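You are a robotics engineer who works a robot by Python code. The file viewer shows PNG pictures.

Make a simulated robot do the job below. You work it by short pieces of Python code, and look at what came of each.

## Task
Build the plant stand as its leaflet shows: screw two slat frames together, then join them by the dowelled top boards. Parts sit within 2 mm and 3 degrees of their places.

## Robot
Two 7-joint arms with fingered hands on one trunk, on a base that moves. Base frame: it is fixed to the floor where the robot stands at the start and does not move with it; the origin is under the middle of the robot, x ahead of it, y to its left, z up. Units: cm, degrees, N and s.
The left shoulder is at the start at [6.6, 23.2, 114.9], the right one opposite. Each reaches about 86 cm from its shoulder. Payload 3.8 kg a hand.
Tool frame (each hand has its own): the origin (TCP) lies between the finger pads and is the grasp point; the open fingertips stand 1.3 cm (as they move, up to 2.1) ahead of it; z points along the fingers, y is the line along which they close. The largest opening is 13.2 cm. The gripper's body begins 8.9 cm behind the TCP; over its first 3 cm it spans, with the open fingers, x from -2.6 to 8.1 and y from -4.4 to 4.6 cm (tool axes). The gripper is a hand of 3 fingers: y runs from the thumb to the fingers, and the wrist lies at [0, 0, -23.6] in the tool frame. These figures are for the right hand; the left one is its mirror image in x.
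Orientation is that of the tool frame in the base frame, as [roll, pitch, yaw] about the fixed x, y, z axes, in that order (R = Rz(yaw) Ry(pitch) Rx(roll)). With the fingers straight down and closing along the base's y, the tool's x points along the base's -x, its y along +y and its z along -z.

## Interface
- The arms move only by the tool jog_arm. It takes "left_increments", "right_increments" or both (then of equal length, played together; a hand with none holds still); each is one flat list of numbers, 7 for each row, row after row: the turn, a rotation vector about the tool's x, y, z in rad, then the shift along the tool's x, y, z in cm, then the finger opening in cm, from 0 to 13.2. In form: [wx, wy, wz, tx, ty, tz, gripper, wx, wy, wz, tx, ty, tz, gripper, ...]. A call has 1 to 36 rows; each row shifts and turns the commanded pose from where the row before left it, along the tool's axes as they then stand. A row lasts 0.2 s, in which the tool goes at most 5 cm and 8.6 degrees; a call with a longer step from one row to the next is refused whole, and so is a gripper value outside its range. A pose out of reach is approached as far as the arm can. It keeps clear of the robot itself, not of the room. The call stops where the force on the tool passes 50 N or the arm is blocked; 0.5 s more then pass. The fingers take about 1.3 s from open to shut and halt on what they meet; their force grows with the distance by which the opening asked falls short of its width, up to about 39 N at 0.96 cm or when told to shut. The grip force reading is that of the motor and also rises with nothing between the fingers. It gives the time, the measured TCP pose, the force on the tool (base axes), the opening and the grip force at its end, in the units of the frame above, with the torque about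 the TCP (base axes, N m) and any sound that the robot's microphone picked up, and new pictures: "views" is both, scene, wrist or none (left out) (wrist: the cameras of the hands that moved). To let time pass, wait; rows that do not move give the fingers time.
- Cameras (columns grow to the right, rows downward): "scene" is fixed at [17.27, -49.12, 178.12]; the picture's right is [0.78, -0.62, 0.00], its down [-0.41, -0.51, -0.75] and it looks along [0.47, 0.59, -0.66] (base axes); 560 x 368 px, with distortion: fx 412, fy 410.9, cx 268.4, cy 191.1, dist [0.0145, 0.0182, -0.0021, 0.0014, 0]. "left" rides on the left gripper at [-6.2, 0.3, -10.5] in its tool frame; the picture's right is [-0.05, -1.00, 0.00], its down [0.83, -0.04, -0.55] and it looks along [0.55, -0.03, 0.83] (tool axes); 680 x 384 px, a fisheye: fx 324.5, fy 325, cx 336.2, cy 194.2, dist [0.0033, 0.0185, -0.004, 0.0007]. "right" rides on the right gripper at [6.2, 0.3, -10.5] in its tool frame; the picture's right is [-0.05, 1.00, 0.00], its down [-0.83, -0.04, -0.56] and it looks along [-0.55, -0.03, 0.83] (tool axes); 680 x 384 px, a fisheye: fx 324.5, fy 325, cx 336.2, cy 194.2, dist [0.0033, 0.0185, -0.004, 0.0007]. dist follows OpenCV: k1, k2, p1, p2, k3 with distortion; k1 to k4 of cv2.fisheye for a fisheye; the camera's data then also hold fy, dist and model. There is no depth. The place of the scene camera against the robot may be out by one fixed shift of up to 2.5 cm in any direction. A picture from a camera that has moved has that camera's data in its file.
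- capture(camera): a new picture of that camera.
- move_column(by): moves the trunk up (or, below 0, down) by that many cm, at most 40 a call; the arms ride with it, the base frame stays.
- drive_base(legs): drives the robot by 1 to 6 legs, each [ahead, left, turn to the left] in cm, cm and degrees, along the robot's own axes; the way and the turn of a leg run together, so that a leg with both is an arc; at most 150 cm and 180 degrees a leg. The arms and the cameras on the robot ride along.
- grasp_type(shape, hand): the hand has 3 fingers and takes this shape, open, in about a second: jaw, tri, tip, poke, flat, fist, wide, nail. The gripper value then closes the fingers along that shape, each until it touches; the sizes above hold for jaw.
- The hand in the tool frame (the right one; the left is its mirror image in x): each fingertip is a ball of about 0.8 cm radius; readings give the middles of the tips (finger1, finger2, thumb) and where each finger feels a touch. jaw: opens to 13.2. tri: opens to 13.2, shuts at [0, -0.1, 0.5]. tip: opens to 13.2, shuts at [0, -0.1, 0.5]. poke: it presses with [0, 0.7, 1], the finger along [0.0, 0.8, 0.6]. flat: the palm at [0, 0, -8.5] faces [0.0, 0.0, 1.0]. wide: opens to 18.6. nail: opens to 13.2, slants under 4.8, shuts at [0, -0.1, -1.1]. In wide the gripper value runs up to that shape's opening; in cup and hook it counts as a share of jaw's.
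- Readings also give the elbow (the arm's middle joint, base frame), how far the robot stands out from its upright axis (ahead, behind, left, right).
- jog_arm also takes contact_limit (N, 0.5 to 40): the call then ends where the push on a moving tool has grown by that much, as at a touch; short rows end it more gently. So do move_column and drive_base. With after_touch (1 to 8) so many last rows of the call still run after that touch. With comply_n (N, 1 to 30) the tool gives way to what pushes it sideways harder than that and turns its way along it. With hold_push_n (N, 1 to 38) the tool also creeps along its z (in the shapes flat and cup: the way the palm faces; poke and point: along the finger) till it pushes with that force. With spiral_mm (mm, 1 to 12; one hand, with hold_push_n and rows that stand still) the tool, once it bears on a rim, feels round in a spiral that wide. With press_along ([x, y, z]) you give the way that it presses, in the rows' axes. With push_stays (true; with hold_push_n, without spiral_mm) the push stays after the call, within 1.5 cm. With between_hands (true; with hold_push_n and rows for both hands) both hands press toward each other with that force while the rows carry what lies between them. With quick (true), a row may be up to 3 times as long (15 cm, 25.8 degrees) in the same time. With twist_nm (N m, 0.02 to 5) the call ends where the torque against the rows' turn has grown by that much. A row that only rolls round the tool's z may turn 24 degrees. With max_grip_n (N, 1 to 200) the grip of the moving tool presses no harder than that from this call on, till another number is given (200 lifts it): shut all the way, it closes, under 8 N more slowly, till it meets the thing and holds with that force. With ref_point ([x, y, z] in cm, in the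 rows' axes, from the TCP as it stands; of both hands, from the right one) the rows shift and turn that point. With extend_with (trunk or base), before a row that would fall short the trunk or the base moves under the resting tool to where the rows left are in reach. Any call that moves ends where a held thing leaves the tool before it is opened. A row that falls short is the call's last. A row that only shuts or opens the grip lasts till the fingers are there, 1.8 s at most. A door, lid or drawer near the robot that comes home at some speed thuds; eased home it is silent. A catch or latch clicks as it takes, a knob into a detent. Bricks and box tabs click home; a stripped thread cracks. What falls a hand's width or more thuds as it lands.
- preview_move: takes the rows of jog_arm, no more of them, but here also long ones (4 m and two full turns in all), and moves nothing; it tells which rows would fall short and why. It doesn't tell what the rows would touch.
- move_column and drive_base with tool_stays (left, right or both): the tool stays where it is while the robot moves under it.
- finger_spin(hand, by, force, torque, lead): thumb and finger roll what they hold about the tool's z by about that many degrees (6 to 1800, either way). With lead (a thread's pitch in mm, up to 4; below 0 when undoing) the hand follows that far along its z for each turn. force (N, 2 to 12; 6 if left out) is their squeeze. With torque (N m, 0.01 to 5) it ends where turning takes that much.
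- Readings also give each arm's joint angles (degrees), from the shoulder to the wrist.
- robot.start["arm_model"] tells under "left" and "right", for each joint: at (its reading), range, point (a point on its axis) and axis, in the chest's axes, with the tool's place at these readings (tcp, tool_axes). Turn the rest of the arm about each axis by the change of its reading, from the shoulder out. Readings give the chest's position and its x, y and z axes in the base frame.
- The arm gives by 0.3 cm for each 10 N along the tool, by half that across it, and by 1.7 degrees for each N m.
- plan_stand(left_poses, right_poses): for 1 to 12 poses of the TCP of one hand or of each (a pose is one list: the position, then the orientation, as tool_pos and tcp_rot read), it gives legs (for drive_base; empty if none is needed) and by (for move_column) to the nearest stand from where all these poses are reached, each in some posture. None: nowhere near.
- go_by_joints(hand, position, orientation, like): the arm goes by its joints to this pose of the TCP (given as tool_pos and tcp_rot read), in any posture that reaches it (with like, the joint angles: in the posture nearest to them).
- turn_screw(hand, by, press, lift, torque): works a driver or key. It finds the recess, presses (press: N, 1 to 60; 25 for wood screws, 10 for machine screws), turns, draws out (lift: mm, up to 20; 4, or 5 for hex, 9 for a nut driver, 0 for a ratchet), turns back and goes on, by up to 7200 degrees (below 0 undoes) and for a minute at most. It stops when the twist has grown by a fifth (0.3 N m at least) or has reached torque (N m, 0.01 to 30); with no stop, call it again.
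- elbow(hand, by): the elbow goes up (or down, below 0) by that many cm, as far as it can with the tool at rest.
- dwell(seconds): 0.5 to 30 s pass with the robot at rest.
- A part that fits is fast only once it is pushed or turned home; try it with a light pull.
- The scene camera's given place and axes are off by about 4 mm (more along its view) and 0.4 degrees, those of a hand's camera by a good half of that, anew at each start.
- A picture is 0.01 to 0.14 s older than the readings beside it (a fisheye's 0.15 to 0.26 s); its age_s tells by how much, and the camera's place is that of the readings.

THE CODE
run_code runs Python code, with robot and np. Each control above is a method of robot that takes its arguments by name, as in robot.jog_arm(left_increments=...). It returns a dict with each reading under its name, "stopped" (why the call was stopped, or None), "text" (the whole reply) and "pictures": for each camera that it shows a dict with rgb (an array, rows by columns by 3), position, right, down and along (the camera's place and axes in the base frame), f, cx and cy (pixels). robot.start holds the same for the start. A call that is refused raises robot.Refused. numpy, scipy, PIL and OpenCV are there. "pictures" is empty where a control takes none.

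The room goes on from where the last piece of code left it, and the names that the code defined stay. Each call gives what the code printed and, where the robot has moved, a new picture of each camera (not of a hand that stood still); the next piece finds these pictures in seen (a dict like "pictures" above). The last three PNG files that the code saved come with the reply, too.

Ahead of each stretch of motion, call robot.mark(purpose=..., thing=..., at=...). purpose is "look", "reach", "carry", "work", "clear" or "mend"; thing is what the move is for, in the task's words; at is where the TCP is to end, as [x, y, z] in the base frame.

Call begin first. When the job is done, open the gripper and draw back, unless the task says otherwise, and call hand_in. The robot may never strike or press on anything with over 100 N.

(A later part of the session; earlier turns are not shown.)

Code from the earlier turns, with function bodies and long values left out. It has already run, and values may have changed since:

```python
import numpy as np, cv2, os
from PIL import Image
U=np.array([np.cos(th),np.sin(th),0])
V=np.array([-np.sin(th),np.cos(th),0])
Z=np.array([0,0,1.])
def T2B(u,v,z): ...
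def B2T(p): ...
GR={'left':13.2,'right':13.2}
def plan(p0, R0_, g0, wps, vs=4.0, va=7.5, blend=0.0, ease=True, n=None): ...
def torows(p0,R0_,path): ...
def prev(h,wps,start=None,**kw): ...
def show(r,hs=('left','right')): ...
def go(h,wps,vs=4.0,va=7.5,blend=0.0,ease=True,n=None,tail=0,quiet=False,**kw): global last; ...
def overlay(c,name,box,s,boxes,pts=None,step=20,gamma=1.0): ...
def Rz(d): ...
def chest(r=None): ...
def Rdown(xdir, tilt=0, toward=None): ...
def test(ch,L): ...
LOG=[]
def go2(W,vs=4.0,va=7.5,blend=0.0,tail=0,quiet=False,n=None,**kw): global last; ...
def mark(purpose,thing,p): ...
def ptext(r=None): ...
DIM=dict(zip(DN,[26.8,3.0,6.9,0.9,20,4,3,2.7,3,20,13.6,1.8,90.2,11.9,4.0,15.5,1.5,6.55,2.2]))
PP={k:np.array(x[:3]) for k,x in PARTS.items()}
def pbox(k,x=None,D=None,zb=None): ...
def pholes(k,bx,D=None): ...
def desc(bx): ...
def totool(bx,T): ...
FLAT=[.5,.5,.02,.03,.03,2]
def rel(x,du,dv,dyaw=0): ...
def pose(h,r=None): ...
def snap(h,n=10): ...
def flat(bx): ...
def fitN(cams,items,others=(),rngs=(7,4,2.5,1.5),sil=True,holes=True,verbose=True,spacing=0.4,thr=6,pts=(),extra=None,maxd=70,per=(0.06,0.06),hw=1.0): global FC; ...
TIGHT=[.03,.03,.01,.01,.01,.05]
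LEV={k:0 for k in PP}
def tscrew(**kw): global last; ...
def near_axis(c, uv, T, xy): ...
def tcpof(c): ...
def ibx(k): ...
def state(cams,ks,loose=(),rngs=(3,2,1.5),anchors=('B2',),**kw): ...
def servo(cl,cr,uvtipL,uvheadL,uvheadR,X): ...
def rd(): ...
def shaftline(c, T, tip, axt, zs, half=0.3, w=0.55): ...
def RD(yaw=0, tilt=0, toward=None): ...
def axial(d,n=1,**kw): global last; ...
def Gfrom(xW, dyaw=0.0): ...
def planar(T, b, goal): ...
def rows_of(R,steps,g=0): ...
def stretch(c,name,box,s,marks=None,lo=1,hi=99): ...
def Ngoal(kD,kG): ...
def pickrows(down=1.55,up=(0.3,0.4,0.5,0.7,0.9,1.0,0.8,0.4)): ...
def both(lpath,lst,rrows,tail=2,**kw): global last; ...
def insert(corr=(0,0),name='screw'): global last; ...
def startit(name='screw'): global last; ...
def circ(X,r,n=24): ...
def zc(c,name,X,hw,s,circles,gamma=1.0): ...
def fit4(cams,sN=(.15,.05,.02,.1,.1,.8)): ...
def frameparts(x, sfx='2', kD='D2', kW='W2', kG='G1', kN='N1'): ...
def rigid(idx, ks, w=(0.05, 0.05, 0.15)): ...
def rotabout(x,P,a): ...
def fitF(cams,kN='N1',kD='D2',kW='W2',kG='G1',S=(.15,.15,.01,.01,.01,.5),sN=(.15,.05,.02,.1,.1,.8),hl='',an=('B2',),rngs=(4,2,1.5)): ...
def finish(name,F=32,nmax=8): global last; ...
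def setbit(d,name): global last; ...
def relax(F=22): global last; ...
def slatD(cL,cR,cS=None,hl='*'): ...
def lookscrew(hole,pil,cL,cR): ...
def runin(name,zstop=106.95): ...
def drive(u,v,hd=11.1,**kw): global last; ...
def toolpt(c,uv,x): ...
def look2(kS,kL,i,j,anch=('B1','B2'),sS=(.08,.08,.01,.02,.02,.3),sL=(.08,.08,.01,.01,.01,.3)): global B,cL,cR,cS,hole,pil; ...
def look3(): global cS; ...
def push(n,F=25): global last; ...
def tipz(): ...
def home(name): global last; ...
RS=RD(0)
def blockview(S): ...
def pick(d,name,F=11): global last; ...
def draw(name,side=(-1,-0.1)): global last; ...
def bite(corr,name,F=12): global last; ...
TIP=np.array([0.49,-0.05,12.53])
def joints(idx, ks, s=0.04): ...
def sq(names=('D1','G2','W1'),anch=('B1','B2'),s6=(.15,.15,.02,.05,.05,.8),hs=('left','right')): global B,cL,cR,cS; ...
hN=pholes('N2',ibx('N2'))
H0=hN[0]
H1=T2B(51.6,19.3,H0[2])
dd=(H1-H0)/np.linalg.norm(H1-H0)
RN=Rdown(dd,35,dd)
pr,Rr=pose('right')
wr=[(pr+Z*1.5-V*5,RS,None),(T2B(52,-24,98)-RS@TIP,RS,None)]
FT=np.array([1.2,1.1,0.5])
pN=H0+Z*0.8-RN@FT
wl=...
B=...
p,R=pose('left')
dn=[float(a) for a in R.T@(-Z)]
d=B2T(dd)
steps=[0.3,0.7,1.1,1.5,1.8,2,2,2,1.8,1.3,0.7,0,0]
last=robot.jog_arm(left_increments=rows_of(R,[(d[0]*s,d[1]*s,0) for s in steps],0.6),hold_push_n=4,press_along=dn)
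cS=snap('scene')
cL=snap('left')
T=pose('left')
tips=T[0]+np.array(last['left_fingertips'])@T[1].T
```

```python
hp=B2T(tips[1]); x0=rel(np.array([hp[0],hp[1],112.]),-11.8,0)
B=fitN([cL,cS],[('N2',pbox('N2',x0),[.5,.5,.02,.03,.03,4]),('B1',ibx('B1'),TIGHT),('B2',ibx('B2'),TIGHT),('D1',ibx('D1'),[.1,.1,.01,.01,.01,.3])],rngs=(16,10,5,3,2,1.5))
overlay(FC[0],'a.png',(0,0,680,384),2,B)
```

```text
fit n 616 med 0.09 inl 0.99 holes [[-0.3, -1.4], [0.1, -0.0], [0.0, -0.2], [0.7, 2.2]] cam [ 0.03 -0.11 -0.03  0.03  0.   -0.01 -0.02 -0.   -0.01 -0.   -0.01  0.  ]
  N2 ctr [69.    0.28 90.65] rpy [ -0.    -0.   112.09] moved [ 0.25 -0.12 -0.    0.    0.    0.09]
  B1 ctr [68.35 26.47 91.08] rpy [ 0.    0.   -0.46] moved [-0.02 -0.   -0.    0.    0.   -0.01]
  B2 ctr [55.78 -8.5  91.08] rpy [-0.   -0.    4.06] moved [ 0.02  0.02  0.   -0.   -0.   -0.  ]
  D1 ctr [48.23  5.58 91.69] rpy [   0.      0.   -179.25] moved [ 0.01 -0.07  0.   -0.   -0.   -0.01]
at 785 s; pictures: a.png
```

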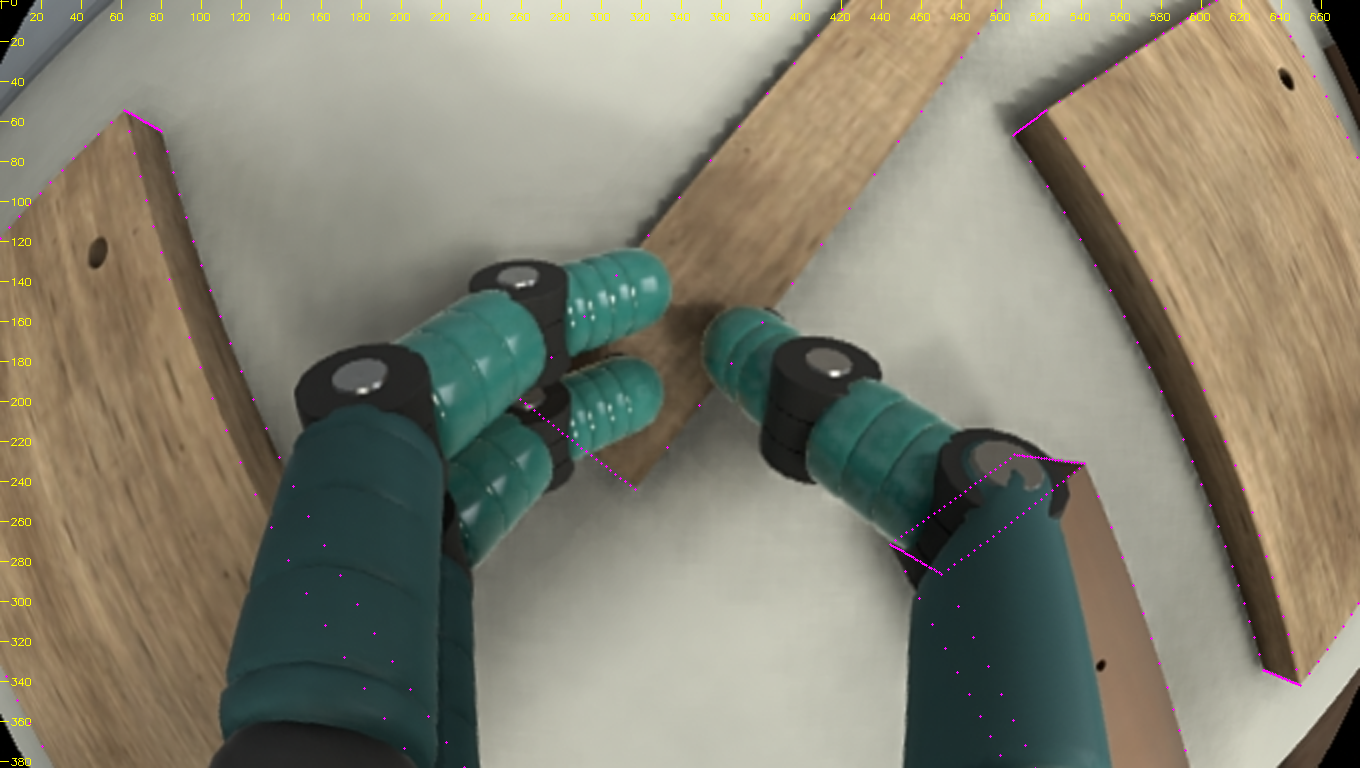

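```python
PP['N2']=flat(B[0]); p,R=pose('left'); dn=[float(a) for a in R.T@(-Z)]; c0=p+R@FT; d2=T2B(51,19.2,0)-c0*[1,1,0]; L=np.linalg.norm(d2); d2/=L; print(L)
def at(s,a): Rn=Rz(a)@R; return (c0+d2*s-Rn@FT,Rn,0.6)
print(prev('left',[at(8,20),at(L,22)],vs=2))
go('left',[at(4,12),at(8,20)],vs=1.3,va=3,blend=0.3,tail=1,hold_push_n=4,press_along=dn)
cS=snap('scene'); cL=snap('left'); T=pose('left'); hp=B2T(T[0]+T[1]@FT); x0=rel(np.array([hp[0]+0.2,hp[1]-0.1,131.]),-11.8,0)
B=fitN([cL,cS],[('N2',pbox('N2',x0),[.5,.5,.02,.03,.03,4]),('B1',ibx('B1'),TIGHT),('B2',ibx('B2'),TIGHT),('D1',ibx('D1'),[.1,.1,.01,.01,.01,.3])],rngs=(16,10,5,3,2,1.5))
overlay(FC[0],'a.png',(0,0,680,384),2,B)
```

```text
15.4733406615863
every row is in reach
left fingertips at the last pose, as now bent (base frame): [[48.2, 28.6, 92.8], [46.3, 28.6, 91.5], [47.2, 26.3, 92.2]]
left T [57.89 14.23 92.58] rot [179.8, 35.1, 178.0] F [0.4, -0.4, 3.4] w 0.59 gf 0.0 J [100.1, 41.3, -73.1, 121.9, -128.3, 89.2, -0.7]
  err [-0.03 -0.01  0.03] 0.29 t 787.3
fit n 598 med 0.16 inl 0.93 holes [[-0.4, -4.2], [-0.0, -0.4], [0.4, -0.0], [0.0, -0.2], [0.6, 2.3]] cam [ 0.06 -0.13 -0.01  0.08 -0.01 -0.04 -0.03  0.01 -0.01 -0.   -0.02  0.01]
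  N2 ctr [65.22  5.94 90.65] rpy [  0.     0.   130.14] moved [-0.13 -0.43 -0.   -0.   -0.   -0.86]
  B1 ctr [68.38 26.47 91.08] rpy [ 0.   -0.   -0.45] moved [ 0.   -0.01 -0.    0.   -0.    0.  ]
  B2 ctr [55.76 -8.5  91.08] rpy [-0.   0.   4.1] moved [-0.    0.02 -0.   -0.    0.    0.04]
  D1 ctr [48.18  5.58 91.7 ] rpy [   0.     -0.   -179.16] moved [-0.04 -0.07  0.   -0.    0.    0.09]
at 787 s; pictures: scene, left, a.png
```

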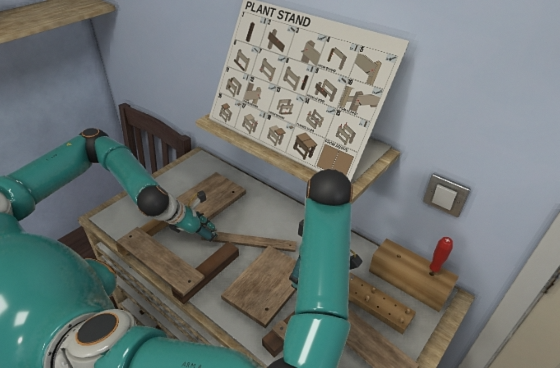

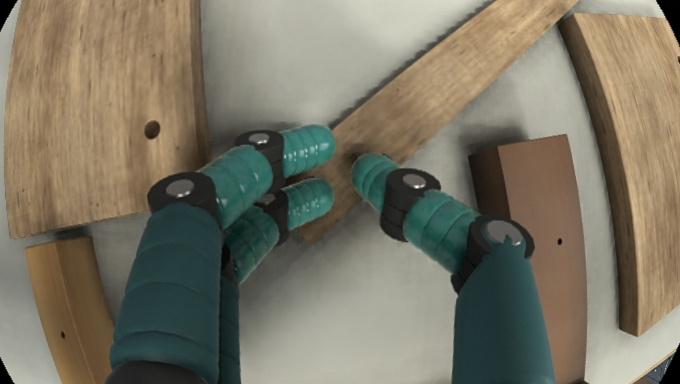

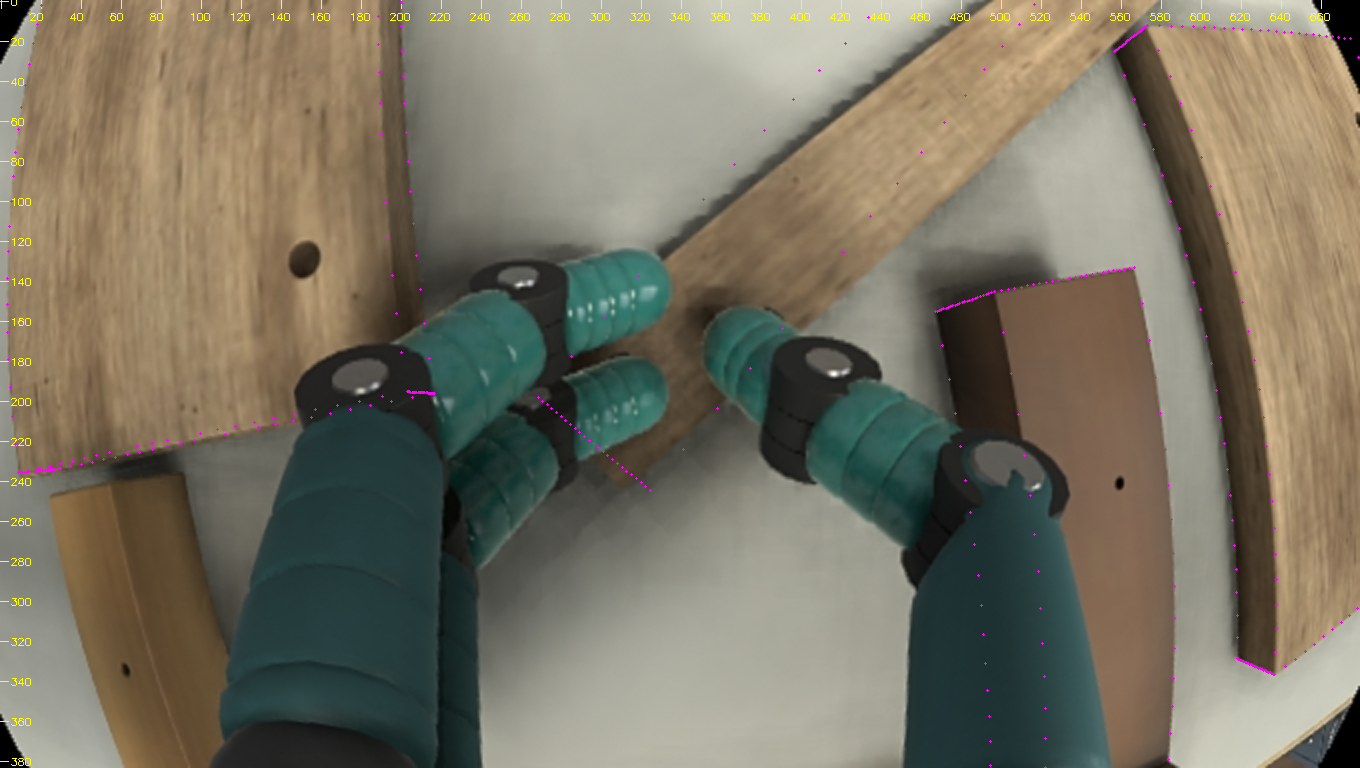

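```python
x0=rel(np.array([hp[0]+0.2,hp[1]-0.1,119.5]),-11.8,0)
B=fitN([cL,cS],[('N2',pbox('N2',x0),[.5,.5,.02,.03,.03,4]),('B1',ibx('B1'),TIGHT),('B2',ibx('B2'),[.1,.1,.01,.01,.01,.3]),('D1',ibx('D1'),[.1,.1,.01,.01,.01,.3])],rngs=(12,8,5,3,2,1.5))
PP['N2']=flat(B[0]); a=PP['N2'][2]
if abs(a-119.5)<2.5:
    p,R=pose('left'); dn=[float(q) for q in R.T@(-Z)]; d3=Rz(a-1.0)@U; mark('carry','narrow slat of frame 2 (slide it out)',p+d3*9.5)
    go('left',[(p+d3*9.5,R,0.6)],vs=1.4,tail=1,hold_push_n=4,press_along=dn)
    cS=snap('scene'); cL=snap('left'); T=pose('left'); d=B2T(T[0]-p)
    B=fitN([cL,cS],[('N2',pbox('N2',PP['N2']+[d[0],d[1],0]),[.5,.5,.02,.03,.03,2]),('B1',ibx('B1'),TIGHT),('B2',ibx('B2'),[.1,.1,.01,.01,.01,.3]),('D1',ibx('D1'),[.1,.1,.01,.01,.01,.3]),('G2',ibx('G2'),[.1,.1,.01,.01,.01,.3])],rngs=(10,5,3,2,1.5))
overlay(FC[0],'a.png',(0,0,680,384),2,B)
```

```text
fit n 699 med 0.13 inl 0.97 holes [[-0.4, -4.3], [-0.0, -0.4], [0.4, 0.0], [0.1, -0.2], [0.6, 2.3]] cam [ 0.05 -0.13 -0.01  0.05 -0.01 -0.05 -0.03 -0.   -0.01  0.   -0.02  0.01]
  N2 ctr [63.7   5.07 90.64] rpy [ -0.    -0.   120.79] moved [ 0.28  0.06 -0.01  0.    0.    1.29]
  B1 ctr [68.37 26.48 91.08] rpy [ 0.   -0.   -0.45] moved [-0.  0. -0.  0. -0.  0.]
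  B2 ctr [55.76 -8.48 91.08] rpy [-0.    0.    4.26] moved [ 0.    0.04  0.   -0.    0.    0.2 ]
  D1 ctr [48.18  5.59 91.7 ] rpy [   0.     -0.   -179.14] moved [-0.04 -0.06  0.   -0.    0.    0.11]
left T [52.99 22.17 92.72] rot [179.9, 35.2, 178.1] F [0.8, -0.9, 5.5] w 0.65 gf 0.1 J [95.0, 56.0, -71.4, 140.1, -128.8, 90.2, 2.2]
  err [-0.1  -0.21 -0.03] 0.08 t 789.7
fit n 786 med 0.14 inl 0.95 holes [[-0.1, -0.3], [0.4, -0.0], [0.4, 0.0], [0.1, -0.3], [0.6, 2.1], [0.5, 2.5]] cam [-0.07 -0.11 -0.03  0.01  0.03 -0.01 -0.02 -0.   -0.   -0.   -0.01  0.  ]
  N2 ctr [58.9  13.22 90.65] rpy [ -0.    -0.   120.77] moved [ 0.02  0.12  0.    0.    0.   -0.01]
  B1 ctr [68.36 26.45 91.08] rpy [-0.    0.   -0.42] moved [-0.01 -0.02  0.01 -0.    0.    0.04]
  B2 ctr [55.8  -8.49 91.07] rpy [-0.   -0.    4.15] moved [ 0.04  0.03 -0.01 -0.   -0.    0.09]
  D1 ctr [48.23  5.58 91.69] rpy [  -0.      0.   -179.29] moved [ 0.01 -0.06  0.    0.   -0.   -0.05]
  G2 ctr [47.72 28.91 91.67] rpy [  -0.     -0.   -179.57] moved [-0.06 -0.02 -0.    0.    0.   -0.04]
at 790 s; pictures: scene, left, a.png
```

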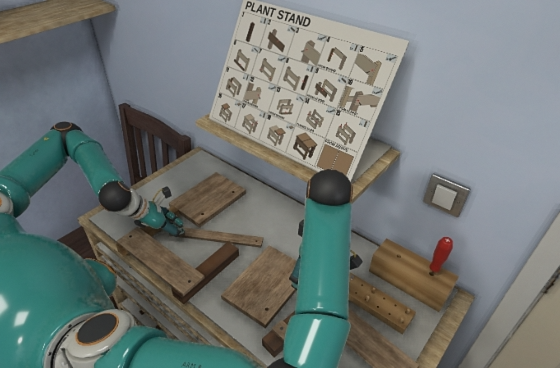

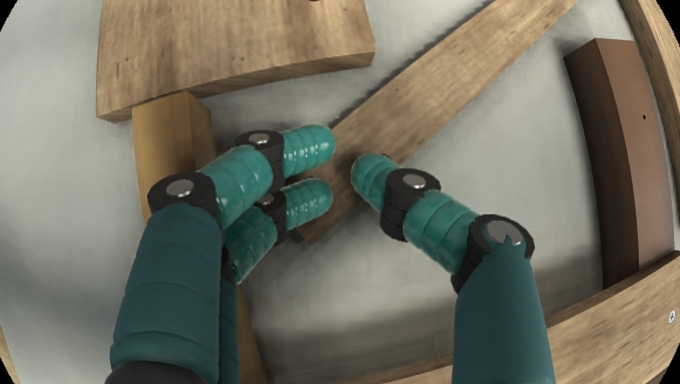

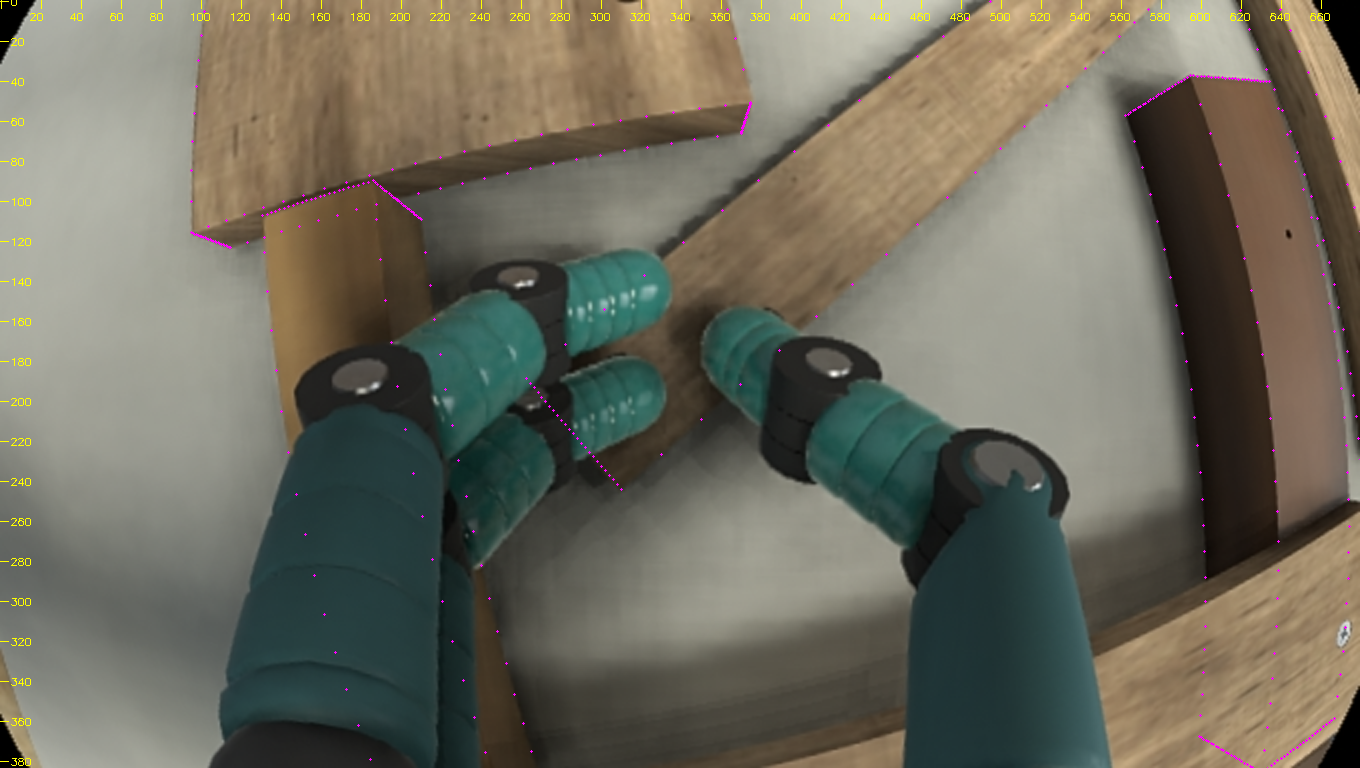

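```python
PP['N2']=flat(B[0]); PP['D1']=flat(B[3]); PP['G2']=flat(B[4]); PP['B2']=flat(B[2])
for i,c in enumerate(LOG):
    if c['kind']=='left' and (c['tips'][:,2].min()<-0.1 or abs(c['tips'][0,1]-c['tips'][1,1])>0.8):
        print(i,B2T(c['tool'][0]),c['tips'].tolist())
```

```text
41 [ 43.64 -20.55  93.87] [[-1.19, -0.47, 0.09], [1.18, -0.51, 0.06], [-0.02, 0.8, -0.2]]
43 [ 43.72 -20.59  93.94] [[-1.2, -0.57, -0.01], [1.17, -0.48, 0.0], [0.04, 0.69, -0.23]]
45 [ 43.72 -20.59  93.94] [[-1.2, -0.57, -0.01], [1.17, -0.48, 0.0], [0.04, 0.69, -0.23]]
47 [ 43.75 -20.6   93.93] [[-1.2, -0.57, -0.01], [1.17, -0.48, 0.0], [0.04, 0.69, -0.23]]
49 [ 43.77 -20.6   93.93] [[-1.2, -0.57, -0.01], [1.17, -0.48, 0.0], [0.04, 0.69, -0.23]]
51 [ 43.77 -20.6   93.93] [[-1.2, -0.57, -0.01], [1.17, -0.48, 0.0], [0.04, 0.69, -0.23]]
53 [ 43.77 -20.57  93.76] [[-1.2, -0.57, -0.01], [1.17, -0.48, 0.0], [0.04, 0.69, -0.23]]
54 [ 43.75 -20.57  93.76] [[-1.2, -0.57, -0.01], [1.19, -0.58, -0.01], [0.04, 0.69, -0.23]]
56 [ 43.76 -20.17  94.02] [[-1.18, -0.51, 0.22], [1.28, -0.39, 0.18], [0.04, 0.69, -0.23]]
58 [ 43.58 -20.06  94.03] [[-1.26, -0.45, 0.03], [1.22, -0.44, 0.17], [0.04, 0.69, -0.23]]
60 [ 43.64 -20.07  93.95] [[-1.13, -0.52, -0.04], [1.17, -0.51, 0.06], [0.04, 0.69, -0.23]]
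61 [ 43.64 -20.07  93.95] [[-1.13, -0.52, -0.04], [1.17, -0.51, 0.06], [0.04, 0.69, -0.23]]
63 [ 43.68 -19.99  93.8 ] [[-1.13, -0.52, -0.04], [1.17, -0.54, 0.0], [0.04, 0.69, -0.23]]
64 [ 43.68 -19.99  93.8 ] [[-1.13, -0.52, -0.04], [1.17, -0.54, 0.0], [0.04, 0.69, -0.23]]
66 [ 43.69 -20.    93.8 ] [[-1.13, -0.52, -0.04], [1.17, -0.54, 0.0], [0.04, 0.69, -0.23]]
68 [ 43.71 -20.01  93.8 ] [[-1.13, -0.52, -0.04], [1.17, -0.54, 0.0], [0.04, 0.69, -0.23]]
70 [ 43.7  -20.01  93.8 ] [[-1.13, -0.52, -0.04], [1.17, -0.54, 0.0], [0.04, 0.69, -0.23]]
71 [ 43.71 -20.01  93.8 ] [[-1.13, -0.52, -0.04], [1.17, -0.54, 0.0], [0.04, 0.69, -0.23]]
79 [ 43.93 -43.88  93.67] [[-1.24, -0.75, -0.14], [1.22, -0.84, -0.04], [-0.02, 0.84, -0.3]]
81 [ 43.93 -43.88  93.67] [[-1.24, -0.75, -0.14], [1.22, -0.84, -0.04], [-0.02, 0.84, -0.3]]
83 [ 43.81 -43.73  93.64] [[-1.24, -0.75, -0.14], [1.21, -0.79, -0.12], [0.03, 0.73, -0.33]]
84 [ 43.8  -43.74  93.64] [[-1.24, -0.75, -0.14], [1.21, -0.79, -0.12], [0.03, 0.73, -0.33]]
86 [ 43.8  -43.74  93.65] [[-1.24, -0.75, -0.14], [1.21, -0.79, -0.12], [0.03, 0.73, -0.33]]
88 [ 43.76 -43.7   93.65] [[-1.24, -0.75, -0.14], [1.21, -0.79, -0.12], [0.03, 0.73, -0.33]]
89 [ 43.78 -43.72  93.66] [[-1.24, -0.75, -0.14], [1.21, -0.79, -0.12], [0.03, 0.73, -0.33]]
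93 [44.32 15.24 93.08] [[-1.24, 2.82, -1.09], [1.24, 2.81, -1.15], [0.06, -3.33, -0.77]]
94 [44.25 15.26 89.82] [[-1.24, 2.82, -1.09], [1.16, 3.03, -1.06], [0.02, -2.94, -1.16]]
95 [44.18 15.3  89.73] [[-1.19, 2.14, -1.07], [1.15, 2.23, -1.03], [-0.04, -2.53, -1.22]]
96 [44.17 15.29 89.69] [[-1.23, 1.96, -1.03], [1.21, 2.05, -1.08], [0.0, -2.39, -1.17]]
97 [44.09 15.43 91.86] [[-1.23, 1.96, -1.03], [1.16, 2.0, -1.05], [0.0, -2.39, -1.17]]
99 [ 45.1  -26.88  95.25] [[-1.16, 1.4, -1.19], [1.27, 1.31, -1.16], [-0.01, -1.6, -1.23]]
101 [ 45.1  -26.88  95.25] [[-1.16, 1.4, -1.19], [1.27, 1.31, -1.16], [-0.01, -1.6, -1.23]]
141 [ 46.18 -25.56  94.6 ] [[-1.24, -0.77, -0.23], [1.22, -0.78, -0.12], [0.06, 0.71, -0.26]]
143 [ 46.18 -25.57  94.61] [[-1.21, -0.77, -0.11], [1.22, -0.78, -0.12], [0.06, 0.71, -0.26]]
145 [ 46.17 -25.58  94.61] [[-1.21, -0.77, -0.11], [1.22, -0.78, -0.12], [0.06, 0.71, -0.26]]
146 [ 46.17 -25.59  94.61] [[-1.21, -0.77, -0.11], [1.22, -0.78, -0.12], [0.06, 0.71, -0.26]]
148 [ 46.18 -25.59  94.61] [[-1.21, -0.77, -0.11], [1.22, -0.78, -0.12], [0.06, 0.71, -0.26]]
151 [ 58.14 -22.51  95.11] [[-1.25, -0.5, 0.12], [1.19, -0.56, 0.11], [-0.03, 0.82, -0.21]]
154 [ 57.99 -22.46  94.85] [[-1.25, -0.5, 0.12], [1.19, -0.56, 0.11], [-0.03, 0.82, -0.21]]
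156 [ 59.31 -22.03  94.69] [[-1.16, -0.67, -0.06], [1.19, -0.76, -0.08], [0.03, 0.71, -0.28]]
158 [ 59.33 -22.04  94.69] [[-1.16, -0.67, -0.06], [1.19, -0.76, -0.08], [0.03, 0.71, -0.28]]
160 [ 59.34 -22.06  94.69] [[-1.16, -0.67, -0.06], [1.19, -0.76, -0.08], [0.03, 0.71, -0.28]]
162 [ 59.35 -22.07  94.69] [[-1.16, -0.67, -0.06], [1.19, -0.76, -0.08], [0.03, 0.71, -0.28]]
164 [ 59.41 -21.91  94.62] [[-1.16, -0.67, -0.06], [1.19, -0.76, -0.08], [0.03, 0.71, -0.28]]
166 [ 59.43 -21.91  94.62] [[-1.16, -0.67, -0.06], [1.19, -0.76, -0.08], [0.03, 0.71, -0.28]]
168 [ 59.43 -21.91  94.62] [[-1.16, -0.67, -0.06], [1.19, -0.76, -0.08], [0.03, 0.71, -0.28]]
170 [ 59.44 -21.91  94.62] [[-1.16, -0.67, -0.06], [1.19, -0.76, -0.08], [0.03, 0.71, -0.28]]
172 [ 59.44 -21.92  94.62] [[-1.16, -0.67, -0.06], [1.19, -0.76, -0.08], [0.03, 0.71, -0.28]]
174 [ 59.44 -21.92  94.62] [[-1.16, -0.67, -0.06], [1.19, -0.76, -0.08], [0.03, 0.71, -0.28]]
176 [ 59.42 -21.93  94.6 ] [[-1.16, -0.67, -0.06], [1.19, -0.76, -0.08], [0.03, 0.71, -0.28]]
215 [55.48  5.19 93.9 ] [[-1.23, -0.67, -0.11], [1.18, -0.32, 0.26], [0.05, 0.38, -0.06]]
at 790 s; pictures: none, as the robot has not moved
```

```python
p,R=pose('left'); xn=PP['N2']; Rp=Rdown(Rz(xn[2]+180)@U); pp=T2B(xn[0],xn[1],95.3)
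Rm=Rdown(Rz(230)@U,12,Rz(167)@U)
wl=[(p+Z*2.6+U*0.5-V*1.0,R,1.5),(T2B(56.5,17,96.3),Rm,5.0),(pp,Rp,8.0)]
t=prev('left',wl,vs=3); print(t)
mark('reach','narrow slat of frame 2',T2B(xn[0],xn[1],89.8))
go('left',wl,vs=2.5,va=8.3,blend=0.4)
last=robot.grasp_type(shape='nail',hand='left'); GR['left']=last['left_grip_width']; print(GR['left'])
go('left',[(pp-Z*1.2,Rp,4.2),(T2B(xn[0],xn[1],91.3),Rp,4.2)],vs=1.2,blend=0.2,tail=2)
cS=snap('scene'); cL=snap('left'); T=pose('left'); print(last['left_fingertips'])
B=fitN([cL,cS],[('N2',ibx('N2'),FLAT),('B1',ibx('B1'),TIGHT),('B2',ibx('B2'),TIGHT),('D1',ibx('D1'),[.1,.1,.01,.01,.01,.3]),('G2',ibx('G2'),[.1,.1,.01,.01,.01,.3])],rngs=(5,3,2,1.5))
overlay(FC[0],'a.png',(0,0,680,384),2,B); print(totool(B[0],T)[0])
```

```text
every row is in reach
left fingertips at the last pose, as now bent (base frame): [[53.6, 24.7, 94.6], [55.3, 22.9, 94.6], [56.2, 25.4, 94.7]]
left T [58.9  13.48 95.1 ] rot [180.0, 0.4, -47.8] F [-0.1, 0.3, 1.2] w 7.87 gf 0.0 J [105.8, 32.3, -65.0, 85.5, -90.6, 98.5, 106.8]
  err [ 0.05  0.18 -0.14] 0.44 t 794.0
13.11
left T [58.97 13.2  91.26] rot [-179.9, -0.2, -48.0] F [-0.7, 0.0, 0.6] w 3.79 gf 0.0 J [102.4, 31.6, -67.0, 86.2, -93.8, 94.9, 106.7]
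  err [ 0.13 -0.09  0.03] 0.3 t 797.4
[[-1.26, 2.5, -1.25], [1.18, 2.55, -1.2], [-0.01, -2.8, -1.18]]
fit n 756 med 0.14 inl 0.97 holes [[0.3, 0.1], [0.9, 1.9], [0.3, 0.1], [0.1, -0.3], [0.7, 2.0], [0.7, 2.4], [0.1, -0.3]] cam [ 0.01 -0.04 -0.    0.06 -0.03  0.02 -0.02 -0.01  0.    0.   -0.01  0.01]
  N2 ctr [58.86 13.45 90.64] rpy [ -0.    -0.   120.55] moved [-0.04  0.22 -0.01  0.    0.   -0.22]
  B1 ctr [68.36 26.45 91.08] rpy [ 0.  -0.  -0.4] moved [-0.01 -0.03  0.    0.   -0.    0.05]
  B2 ctr [55.81 -8.5  91.08] rpy [-0.    0.    4.15] moved [ 0.02 -0.    0.   -0.    0.   -0.  ]
  D1 ctr [48.27  5.61 91.69] rpy [   0.      0.   -179.34] moved [ 0.04  0.03 -0.   -0.   -0.   -0.05]
  G2 ctr [47.77 28.93 91.67] rpy [  -0.     -0.   -179.49] moved [0.05 0.02 0.   0.   0.   0.08]
[-0.35 -0.02  0.69]
at 797 s; pictures: scene, left, a.png
```

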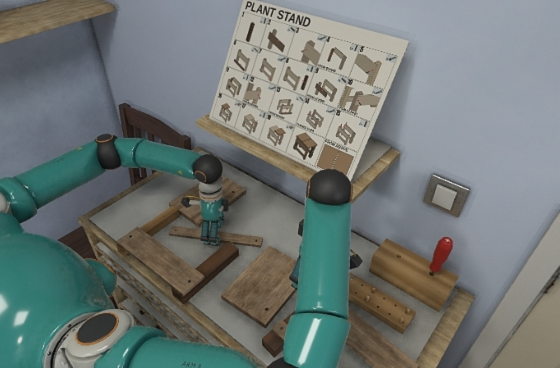

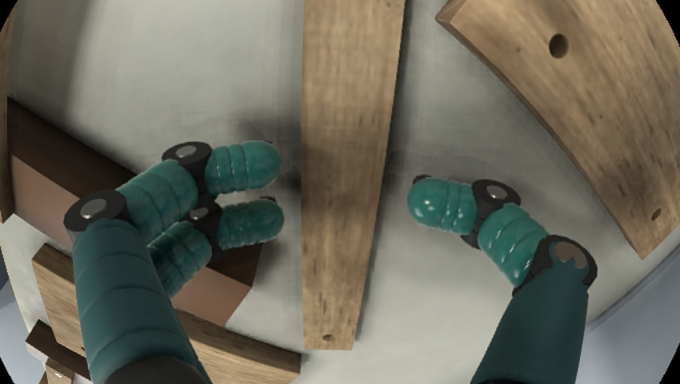

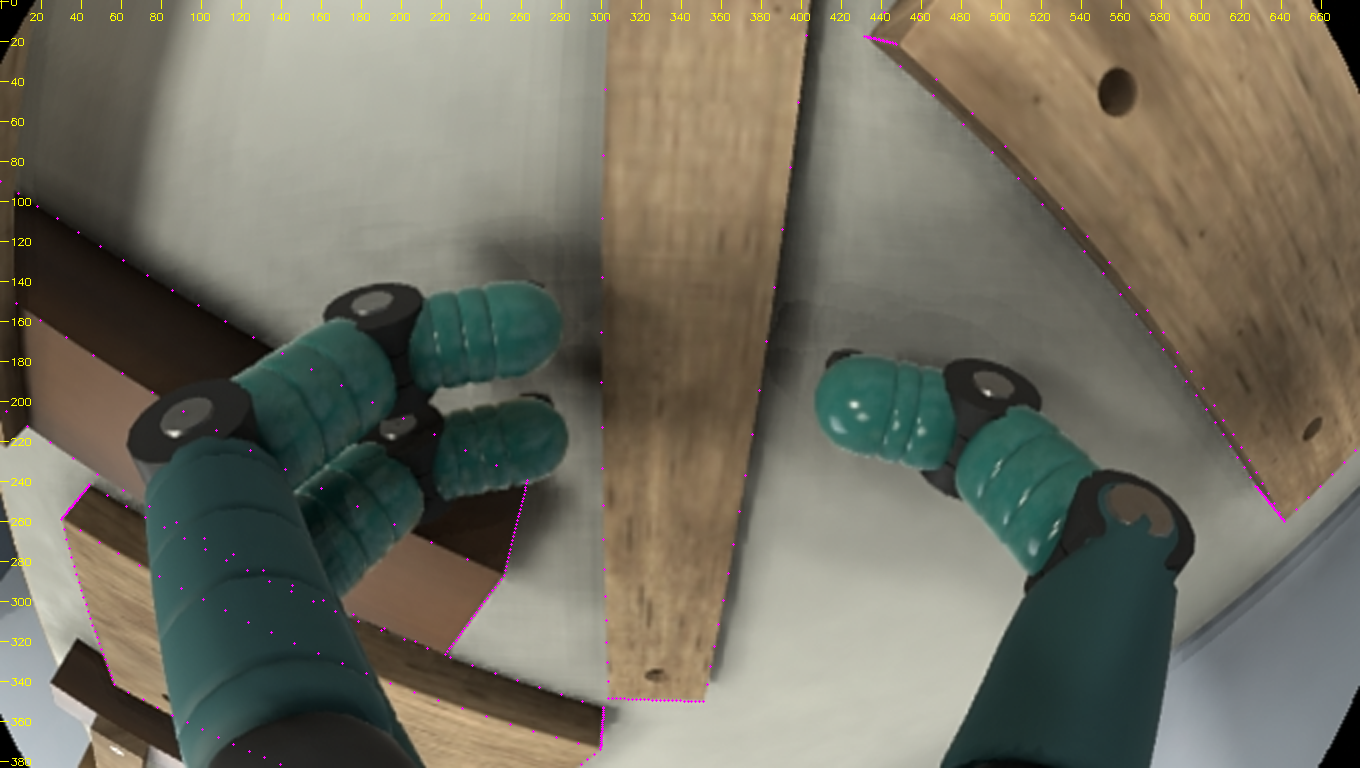

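```python
PP['N2']=flat(B[0]); PP['D1']=np.array([48.25,5.61,180.72]); PP['G2']=np.array([47.76,28.93,180.48]); xn=PP['N2']; xg=Ngoal('D1','G2'); xg[2]%=180
p,R=pose('left'); d=B2T(T2B(xn[0],xn[1],0)-p); a=xn[2]+180-np.degrees(np.arctan2(R[:,0]@V,R[:,0]@U))%360; print(d,a)
rows=[float(q) for q in np.r_[R.T@(np.radians(a)*Z)/2,R.T@T2B(d[0]/2,d[1]/2,-0.4),4.2]]*2+rows_of(R,[(0,0,-0.3),(0,0,-0.2),(0,0,-0.15),(0,0,-0.1),(0,0,0),(0,0,0)],4.2)
last=robot.jog_arm(left_increments=rows,hold_push_n=3); show(last,('left',)); print(last['left_fingertips'])
T0=pose('left'); dR=Rz(xg[2]-xn[2]); c0=T2B(xn[0],xn[1],0); c1=T2B(xg[0],xg[1],0)
p1=c1+dR@(T0[0]-c0)+Z*(DIM['tD']+0.12); R1=dR@T0[1]; print(B2T(p1))
path=plan(T0[0],T0[1],0.0,[(T0[0]+Z*3.6,T0[1],0.0),(p1+Z*0.65,R1,0.0),(p1,R1,0.0)],vs=0.95,va=7,blend=0.0,n=13)
t=robot.preview_move(left_increments=torows(*T0,path))['text']; print(t)
if t.startswith('every'):
    mark('carry','narrow slat of frame 2',p1)
    last=robot.jog_arm(left_increments=[0,0,0,0,0,0,0.0],max_grip_n=7,hold_push_n=3); GR['left']=0.0
    r1=last
    last=robot.jog_arm(left_increments=torows(*T0,path+[path[-1]]*2))
    show(r1,('left',)); print(r1['left_fingertips'],r1['time_s']); show(last,('left',)); print(last['left_fingertips'],last['time_s']); ptext()
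```

```text
pilots [53.71  5.23 93.18] [53.22 28.78 93.14] spacing 23.56
[ -0.16   0.31 -91.33] -0.3656004000259827
left T [58.86 13.47 89.76] rot [-179.9, -0.3, -47.9] F [0.3, 0.1, 4.7] w 4.16 gf 0.1 J [100.8, 31.9, -67.7, 87.1, -95.0, 93.6, 106.9]
[[-1.2, 2.96, -1.11], [1.25, 2.99, -1.07], [-0.04, -2.99, -1.12]]
[53.47 17.02 92.86]
every row is in reach
left fingertips at the last pose, as now bent (base frame): [[46.0, 27.7, 93.8], [46.5, 25.3, 93.8], [52.0, 27.8, 93.9]]
left T [58.85 13.46 89.72] rot [179.9, -0.3, -48.5] F [0.8, -0.7, 1.6] w 2.94 gf 6.7 J [100.8, 31.9, -67.8, 87.2, -95.0, 93.5, 106.4]
[[-1.21, 2.11, -1.11], [1.19, 2.14, -1.2], [-0.02, -2.47, -1.21]] 800.6
left T [53.56 17.22 92.97] rot [-179.8, -0.3, -77.6] F [0.7, -0.7, 6.6] w 2.6 gf 7.3 J [100.4, 40.6, -64.6, 104.4, -90.7, 96.7, 86.3]
[[-1.23, 2.04, -1.2], [1.13, 2.03, -1.14], [-0.12, -2.32, -1.36]] 803.7
left_touch: [[-1.15, 1.44, -0.97], [1.15, 1.35, -1.03], [0.08, -1.76, -0.67]]
right_touch: [[1.1, 2.05, 0.65], [-1.23, 2.07, 0.5], [-0.02, -2.18, 0.29]]
stops so far: 1, the hardest at 83 N
at 804 s; pictures: scene, left
```

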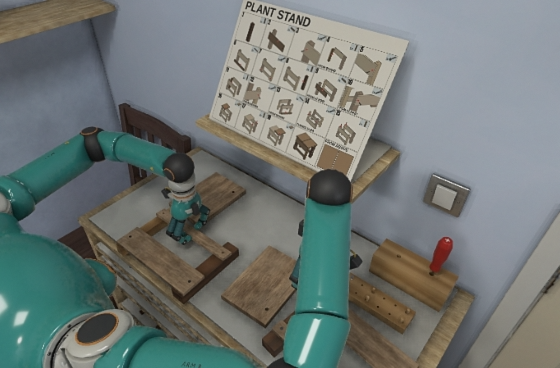

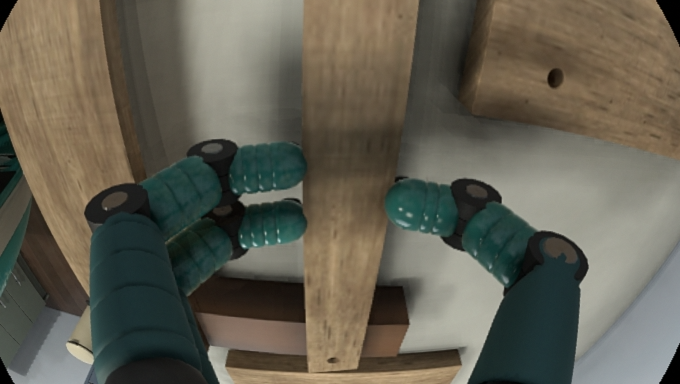

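```python
LEV['N2']=1; PP['N2']=xg.copy()
def fit2(cams,sN=(.2,.2,.03,.3,.3,1.2),hl=''):
    global B
    s=[.08,.08,.01,.01,.01,.3]
    B=fitN(cams,[('D1',ibx('D1'),s),('G2',ibx('G2'),s),('W1*',ibx('W1'),s),('N2'+hl,ibx('N2'),list(sN)),('B1',ibx('B1'),TIGHT),('B2',ibx('B2'),TIGHT)],rngs=(6,4,2,1.5),extra=joints((0,1,2),('D1','G2','W1')),verbose=False)
    for k,b in zip(('D1','G2','W1','N2'),B): PP[k]=flat(b); print(k,desc(b))
    h=pholes('N2',B[3]); print('hole-pilot D',B2T(h[1]-pholes('D1',B[0])[1]),'G',B2T(h[0]-pholes('G2',B[1])[1]))
cS=snap('scene'); cL=snap('left'); cR=snap('right'); fit2([cL,cS])
overlay(FC[0],'a.png',(180,200,480,384),4,B[:4]); overlay(FC[1],'b.png',(130,190,260,300),8,B[:4])
```

```text
D1 ctr [48.24  5.62 91.69] rpy [   0.     -0.   -179.21]
G2 ctr [47.8  28.93 91.67] rpy [  -0.     -0.   -179.55]
W1 ctr [42.05 16.89 93.62] rpy [ 0.   -0.   91.05]
N2 ctr [53.69 17.   93.69] rpy [ 0.04  0.31 91.45]
hole-pilot D [ 0.28 -0.03  1.02] G [0.13 0.02 0.93]
at 804 s; pictures: a.png, b.png
```

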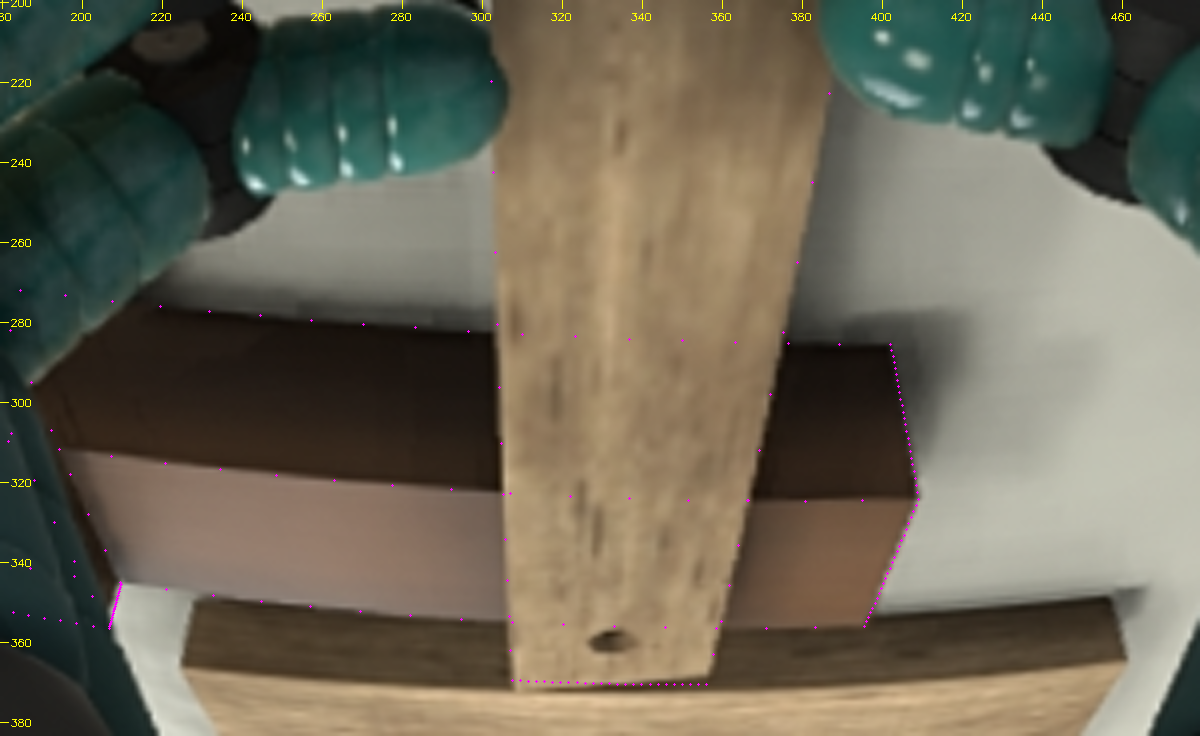

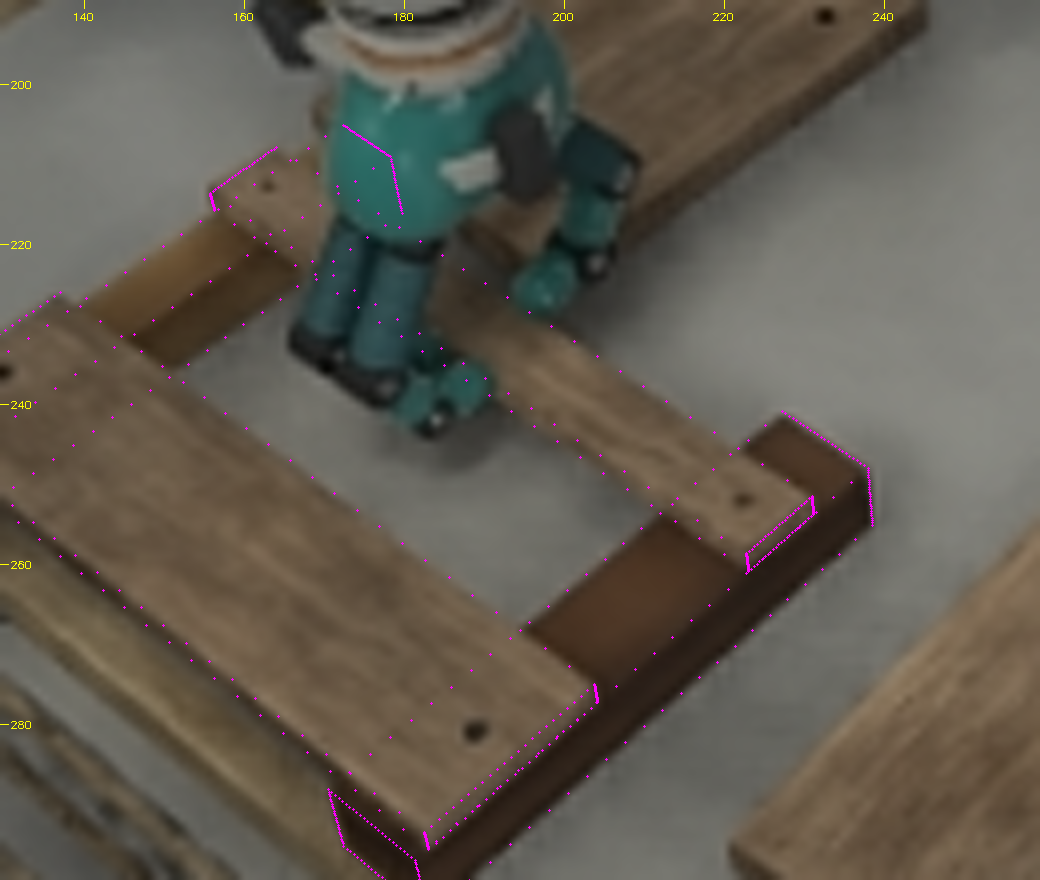

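```python
p,R=pose('left')
last=robot.jog_arm(left_increments=rows_of(R,[(0,0,0.05)],2.6)+rows_of(R,[(0,0,0)],3.0)+rows_of(R,[(0,0,0)],3.5)+rows_of(R,[(0,0,0)]*3,4.2)); GR['left']=4.2; show(last,('left',)); print(last['left_fingertips'])
cS=snap('scene'); cL=snap('left'); fit2([cL,cS])
overlay(FC[0],'a.png',(180,200,480,384),4,B[:4])
```

```text
left T [53.31 17.1  92.64] rot [179.8, 0.0, -77.5] F [0.1, 0.5, 0.0] w 3.96 gf 0.0 J [100.2, 40.5, -64.8, 104.4, -90.7, 96.7, 86.5]
[[-1.13, 2.93, -1.09], [1.27, 2.89, -1.14], [-0.01, -3.0, -1.15]]
D1 ctr [48.24  5.63 91.69] rpy [   0.     -0.   -179.11]
G2 ctr [47.8  28.93 91.67] rpy [  -0.     -0.   -179.56]
W1 ctr [42.03 16.89 93.63] rpy [ 0.   -0.   91.05]
N2 ctr [53.58 17.12 93.64] rpy [-0.03  0.05 91.35]
hole-pilot D [0.16 0.06 0.91] G [0.05 0.13 0.93]
at 807 s; pictures: scene, left, a.png
```

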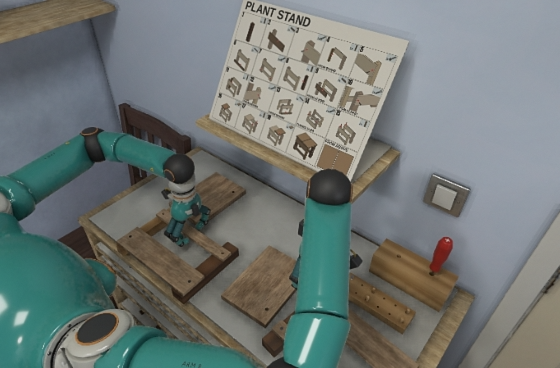

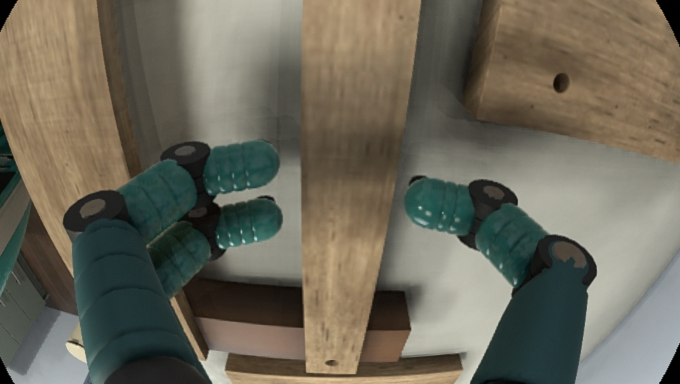

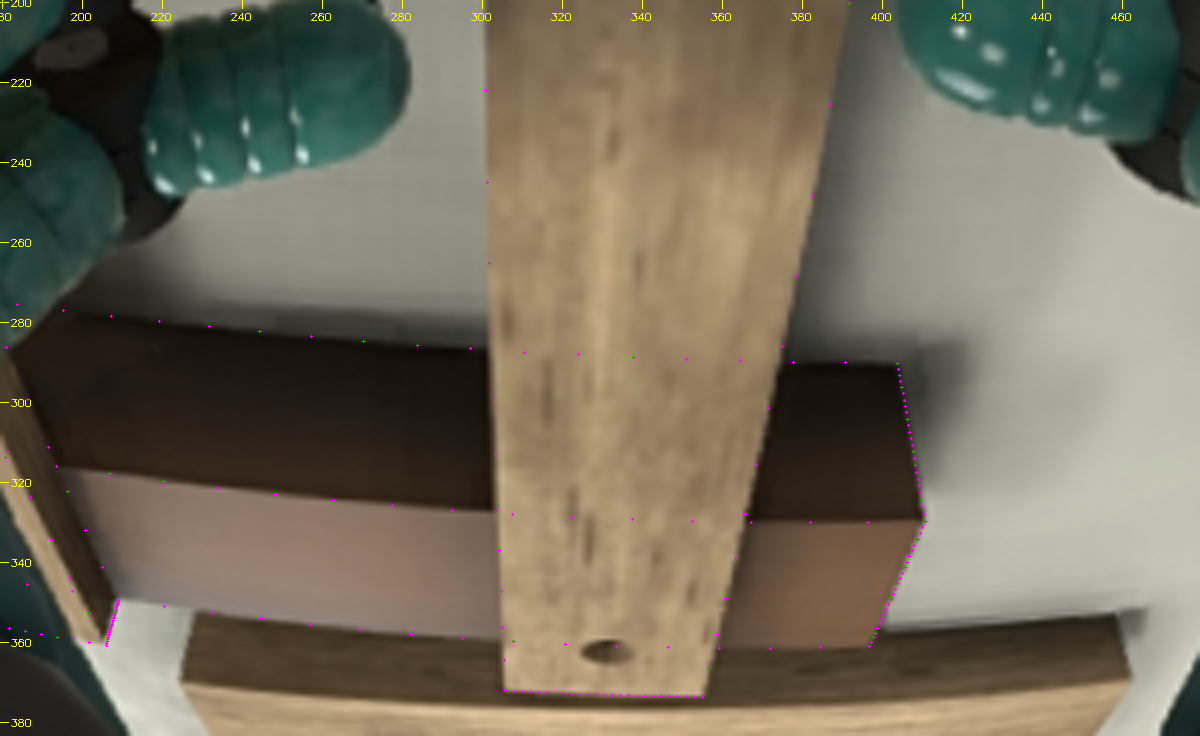

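```python
p,R=pose('left'); mark('carry','narrow slat of frame 2 (trim it)',T2B(53.33,17.0,92.5))
rows=[float(q) for q in np.r_[R.T@(np.radians(-0.3)*Z),R.T@T2B(0,0,-0.15),3.6]]+rows_of(R,[(0,0,0)],3.2)+rows_of(R,[(0,0,0)]*3,2.4)+rows_of(R,[(0,-0.1,0),(0,0,0),(0,0,0)],2.4)
last=robot.jog_arm(left_increments=rows,max_grip_n=3); GR['left']=2.4; show(last,('left',)); print(last['left_fingertips']); ptext()
cS=snap('scene'); cL=snap('left'); fit2([cL,cS],sN=(.2,.2,.05,1,1,1.2))
overlay(FC[0],'a.png',(180,200,480,384),4,B[:4])
```

```text
left T [53.6  17.04 92.58] rot [179.8, -0.1, -77.9] F [0.2, -0.4, 0.2] w 2.89 gf 2.9 J [100.1, 40.3, -64.9, 104.1, -90.9, 96.6, 85.8]
[[-1.21, 2.19, -1.11], [1.17, 2.21, -1.12], [0.04, -2.22, -1.23]]
left_touch: [[-1.3, 1.52, -1.11], [1.07, 1.48, -1.11], [-0.01, -1.54, -1.19]]
right_touch: [[1.15, 1.93, 0.63], [-1.21, 2.07, 0.43], [0.0, -2.24, 0.33]]
stops so far: 1, the hardest at 83 N
D1 ctr [48.25  5.66 91.69] rpy [   0.     -0.   -178.93]
G2 ctr [47.79 28.92 91.67] rpy [  -0.     -0.   -179.64]
W1 ctr [42.04 16.9  93.63] rpy [ 0.    0.   91.08]
N2 ctr [53.52 17.08 93.64] rpy [ 0.03  0.02 91.45]
hole-pilot D [ 0.1  -0.03  0.92] G [-0.03  0.1   0.94]
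at 810 s; pictures: scene, left, a.png
```

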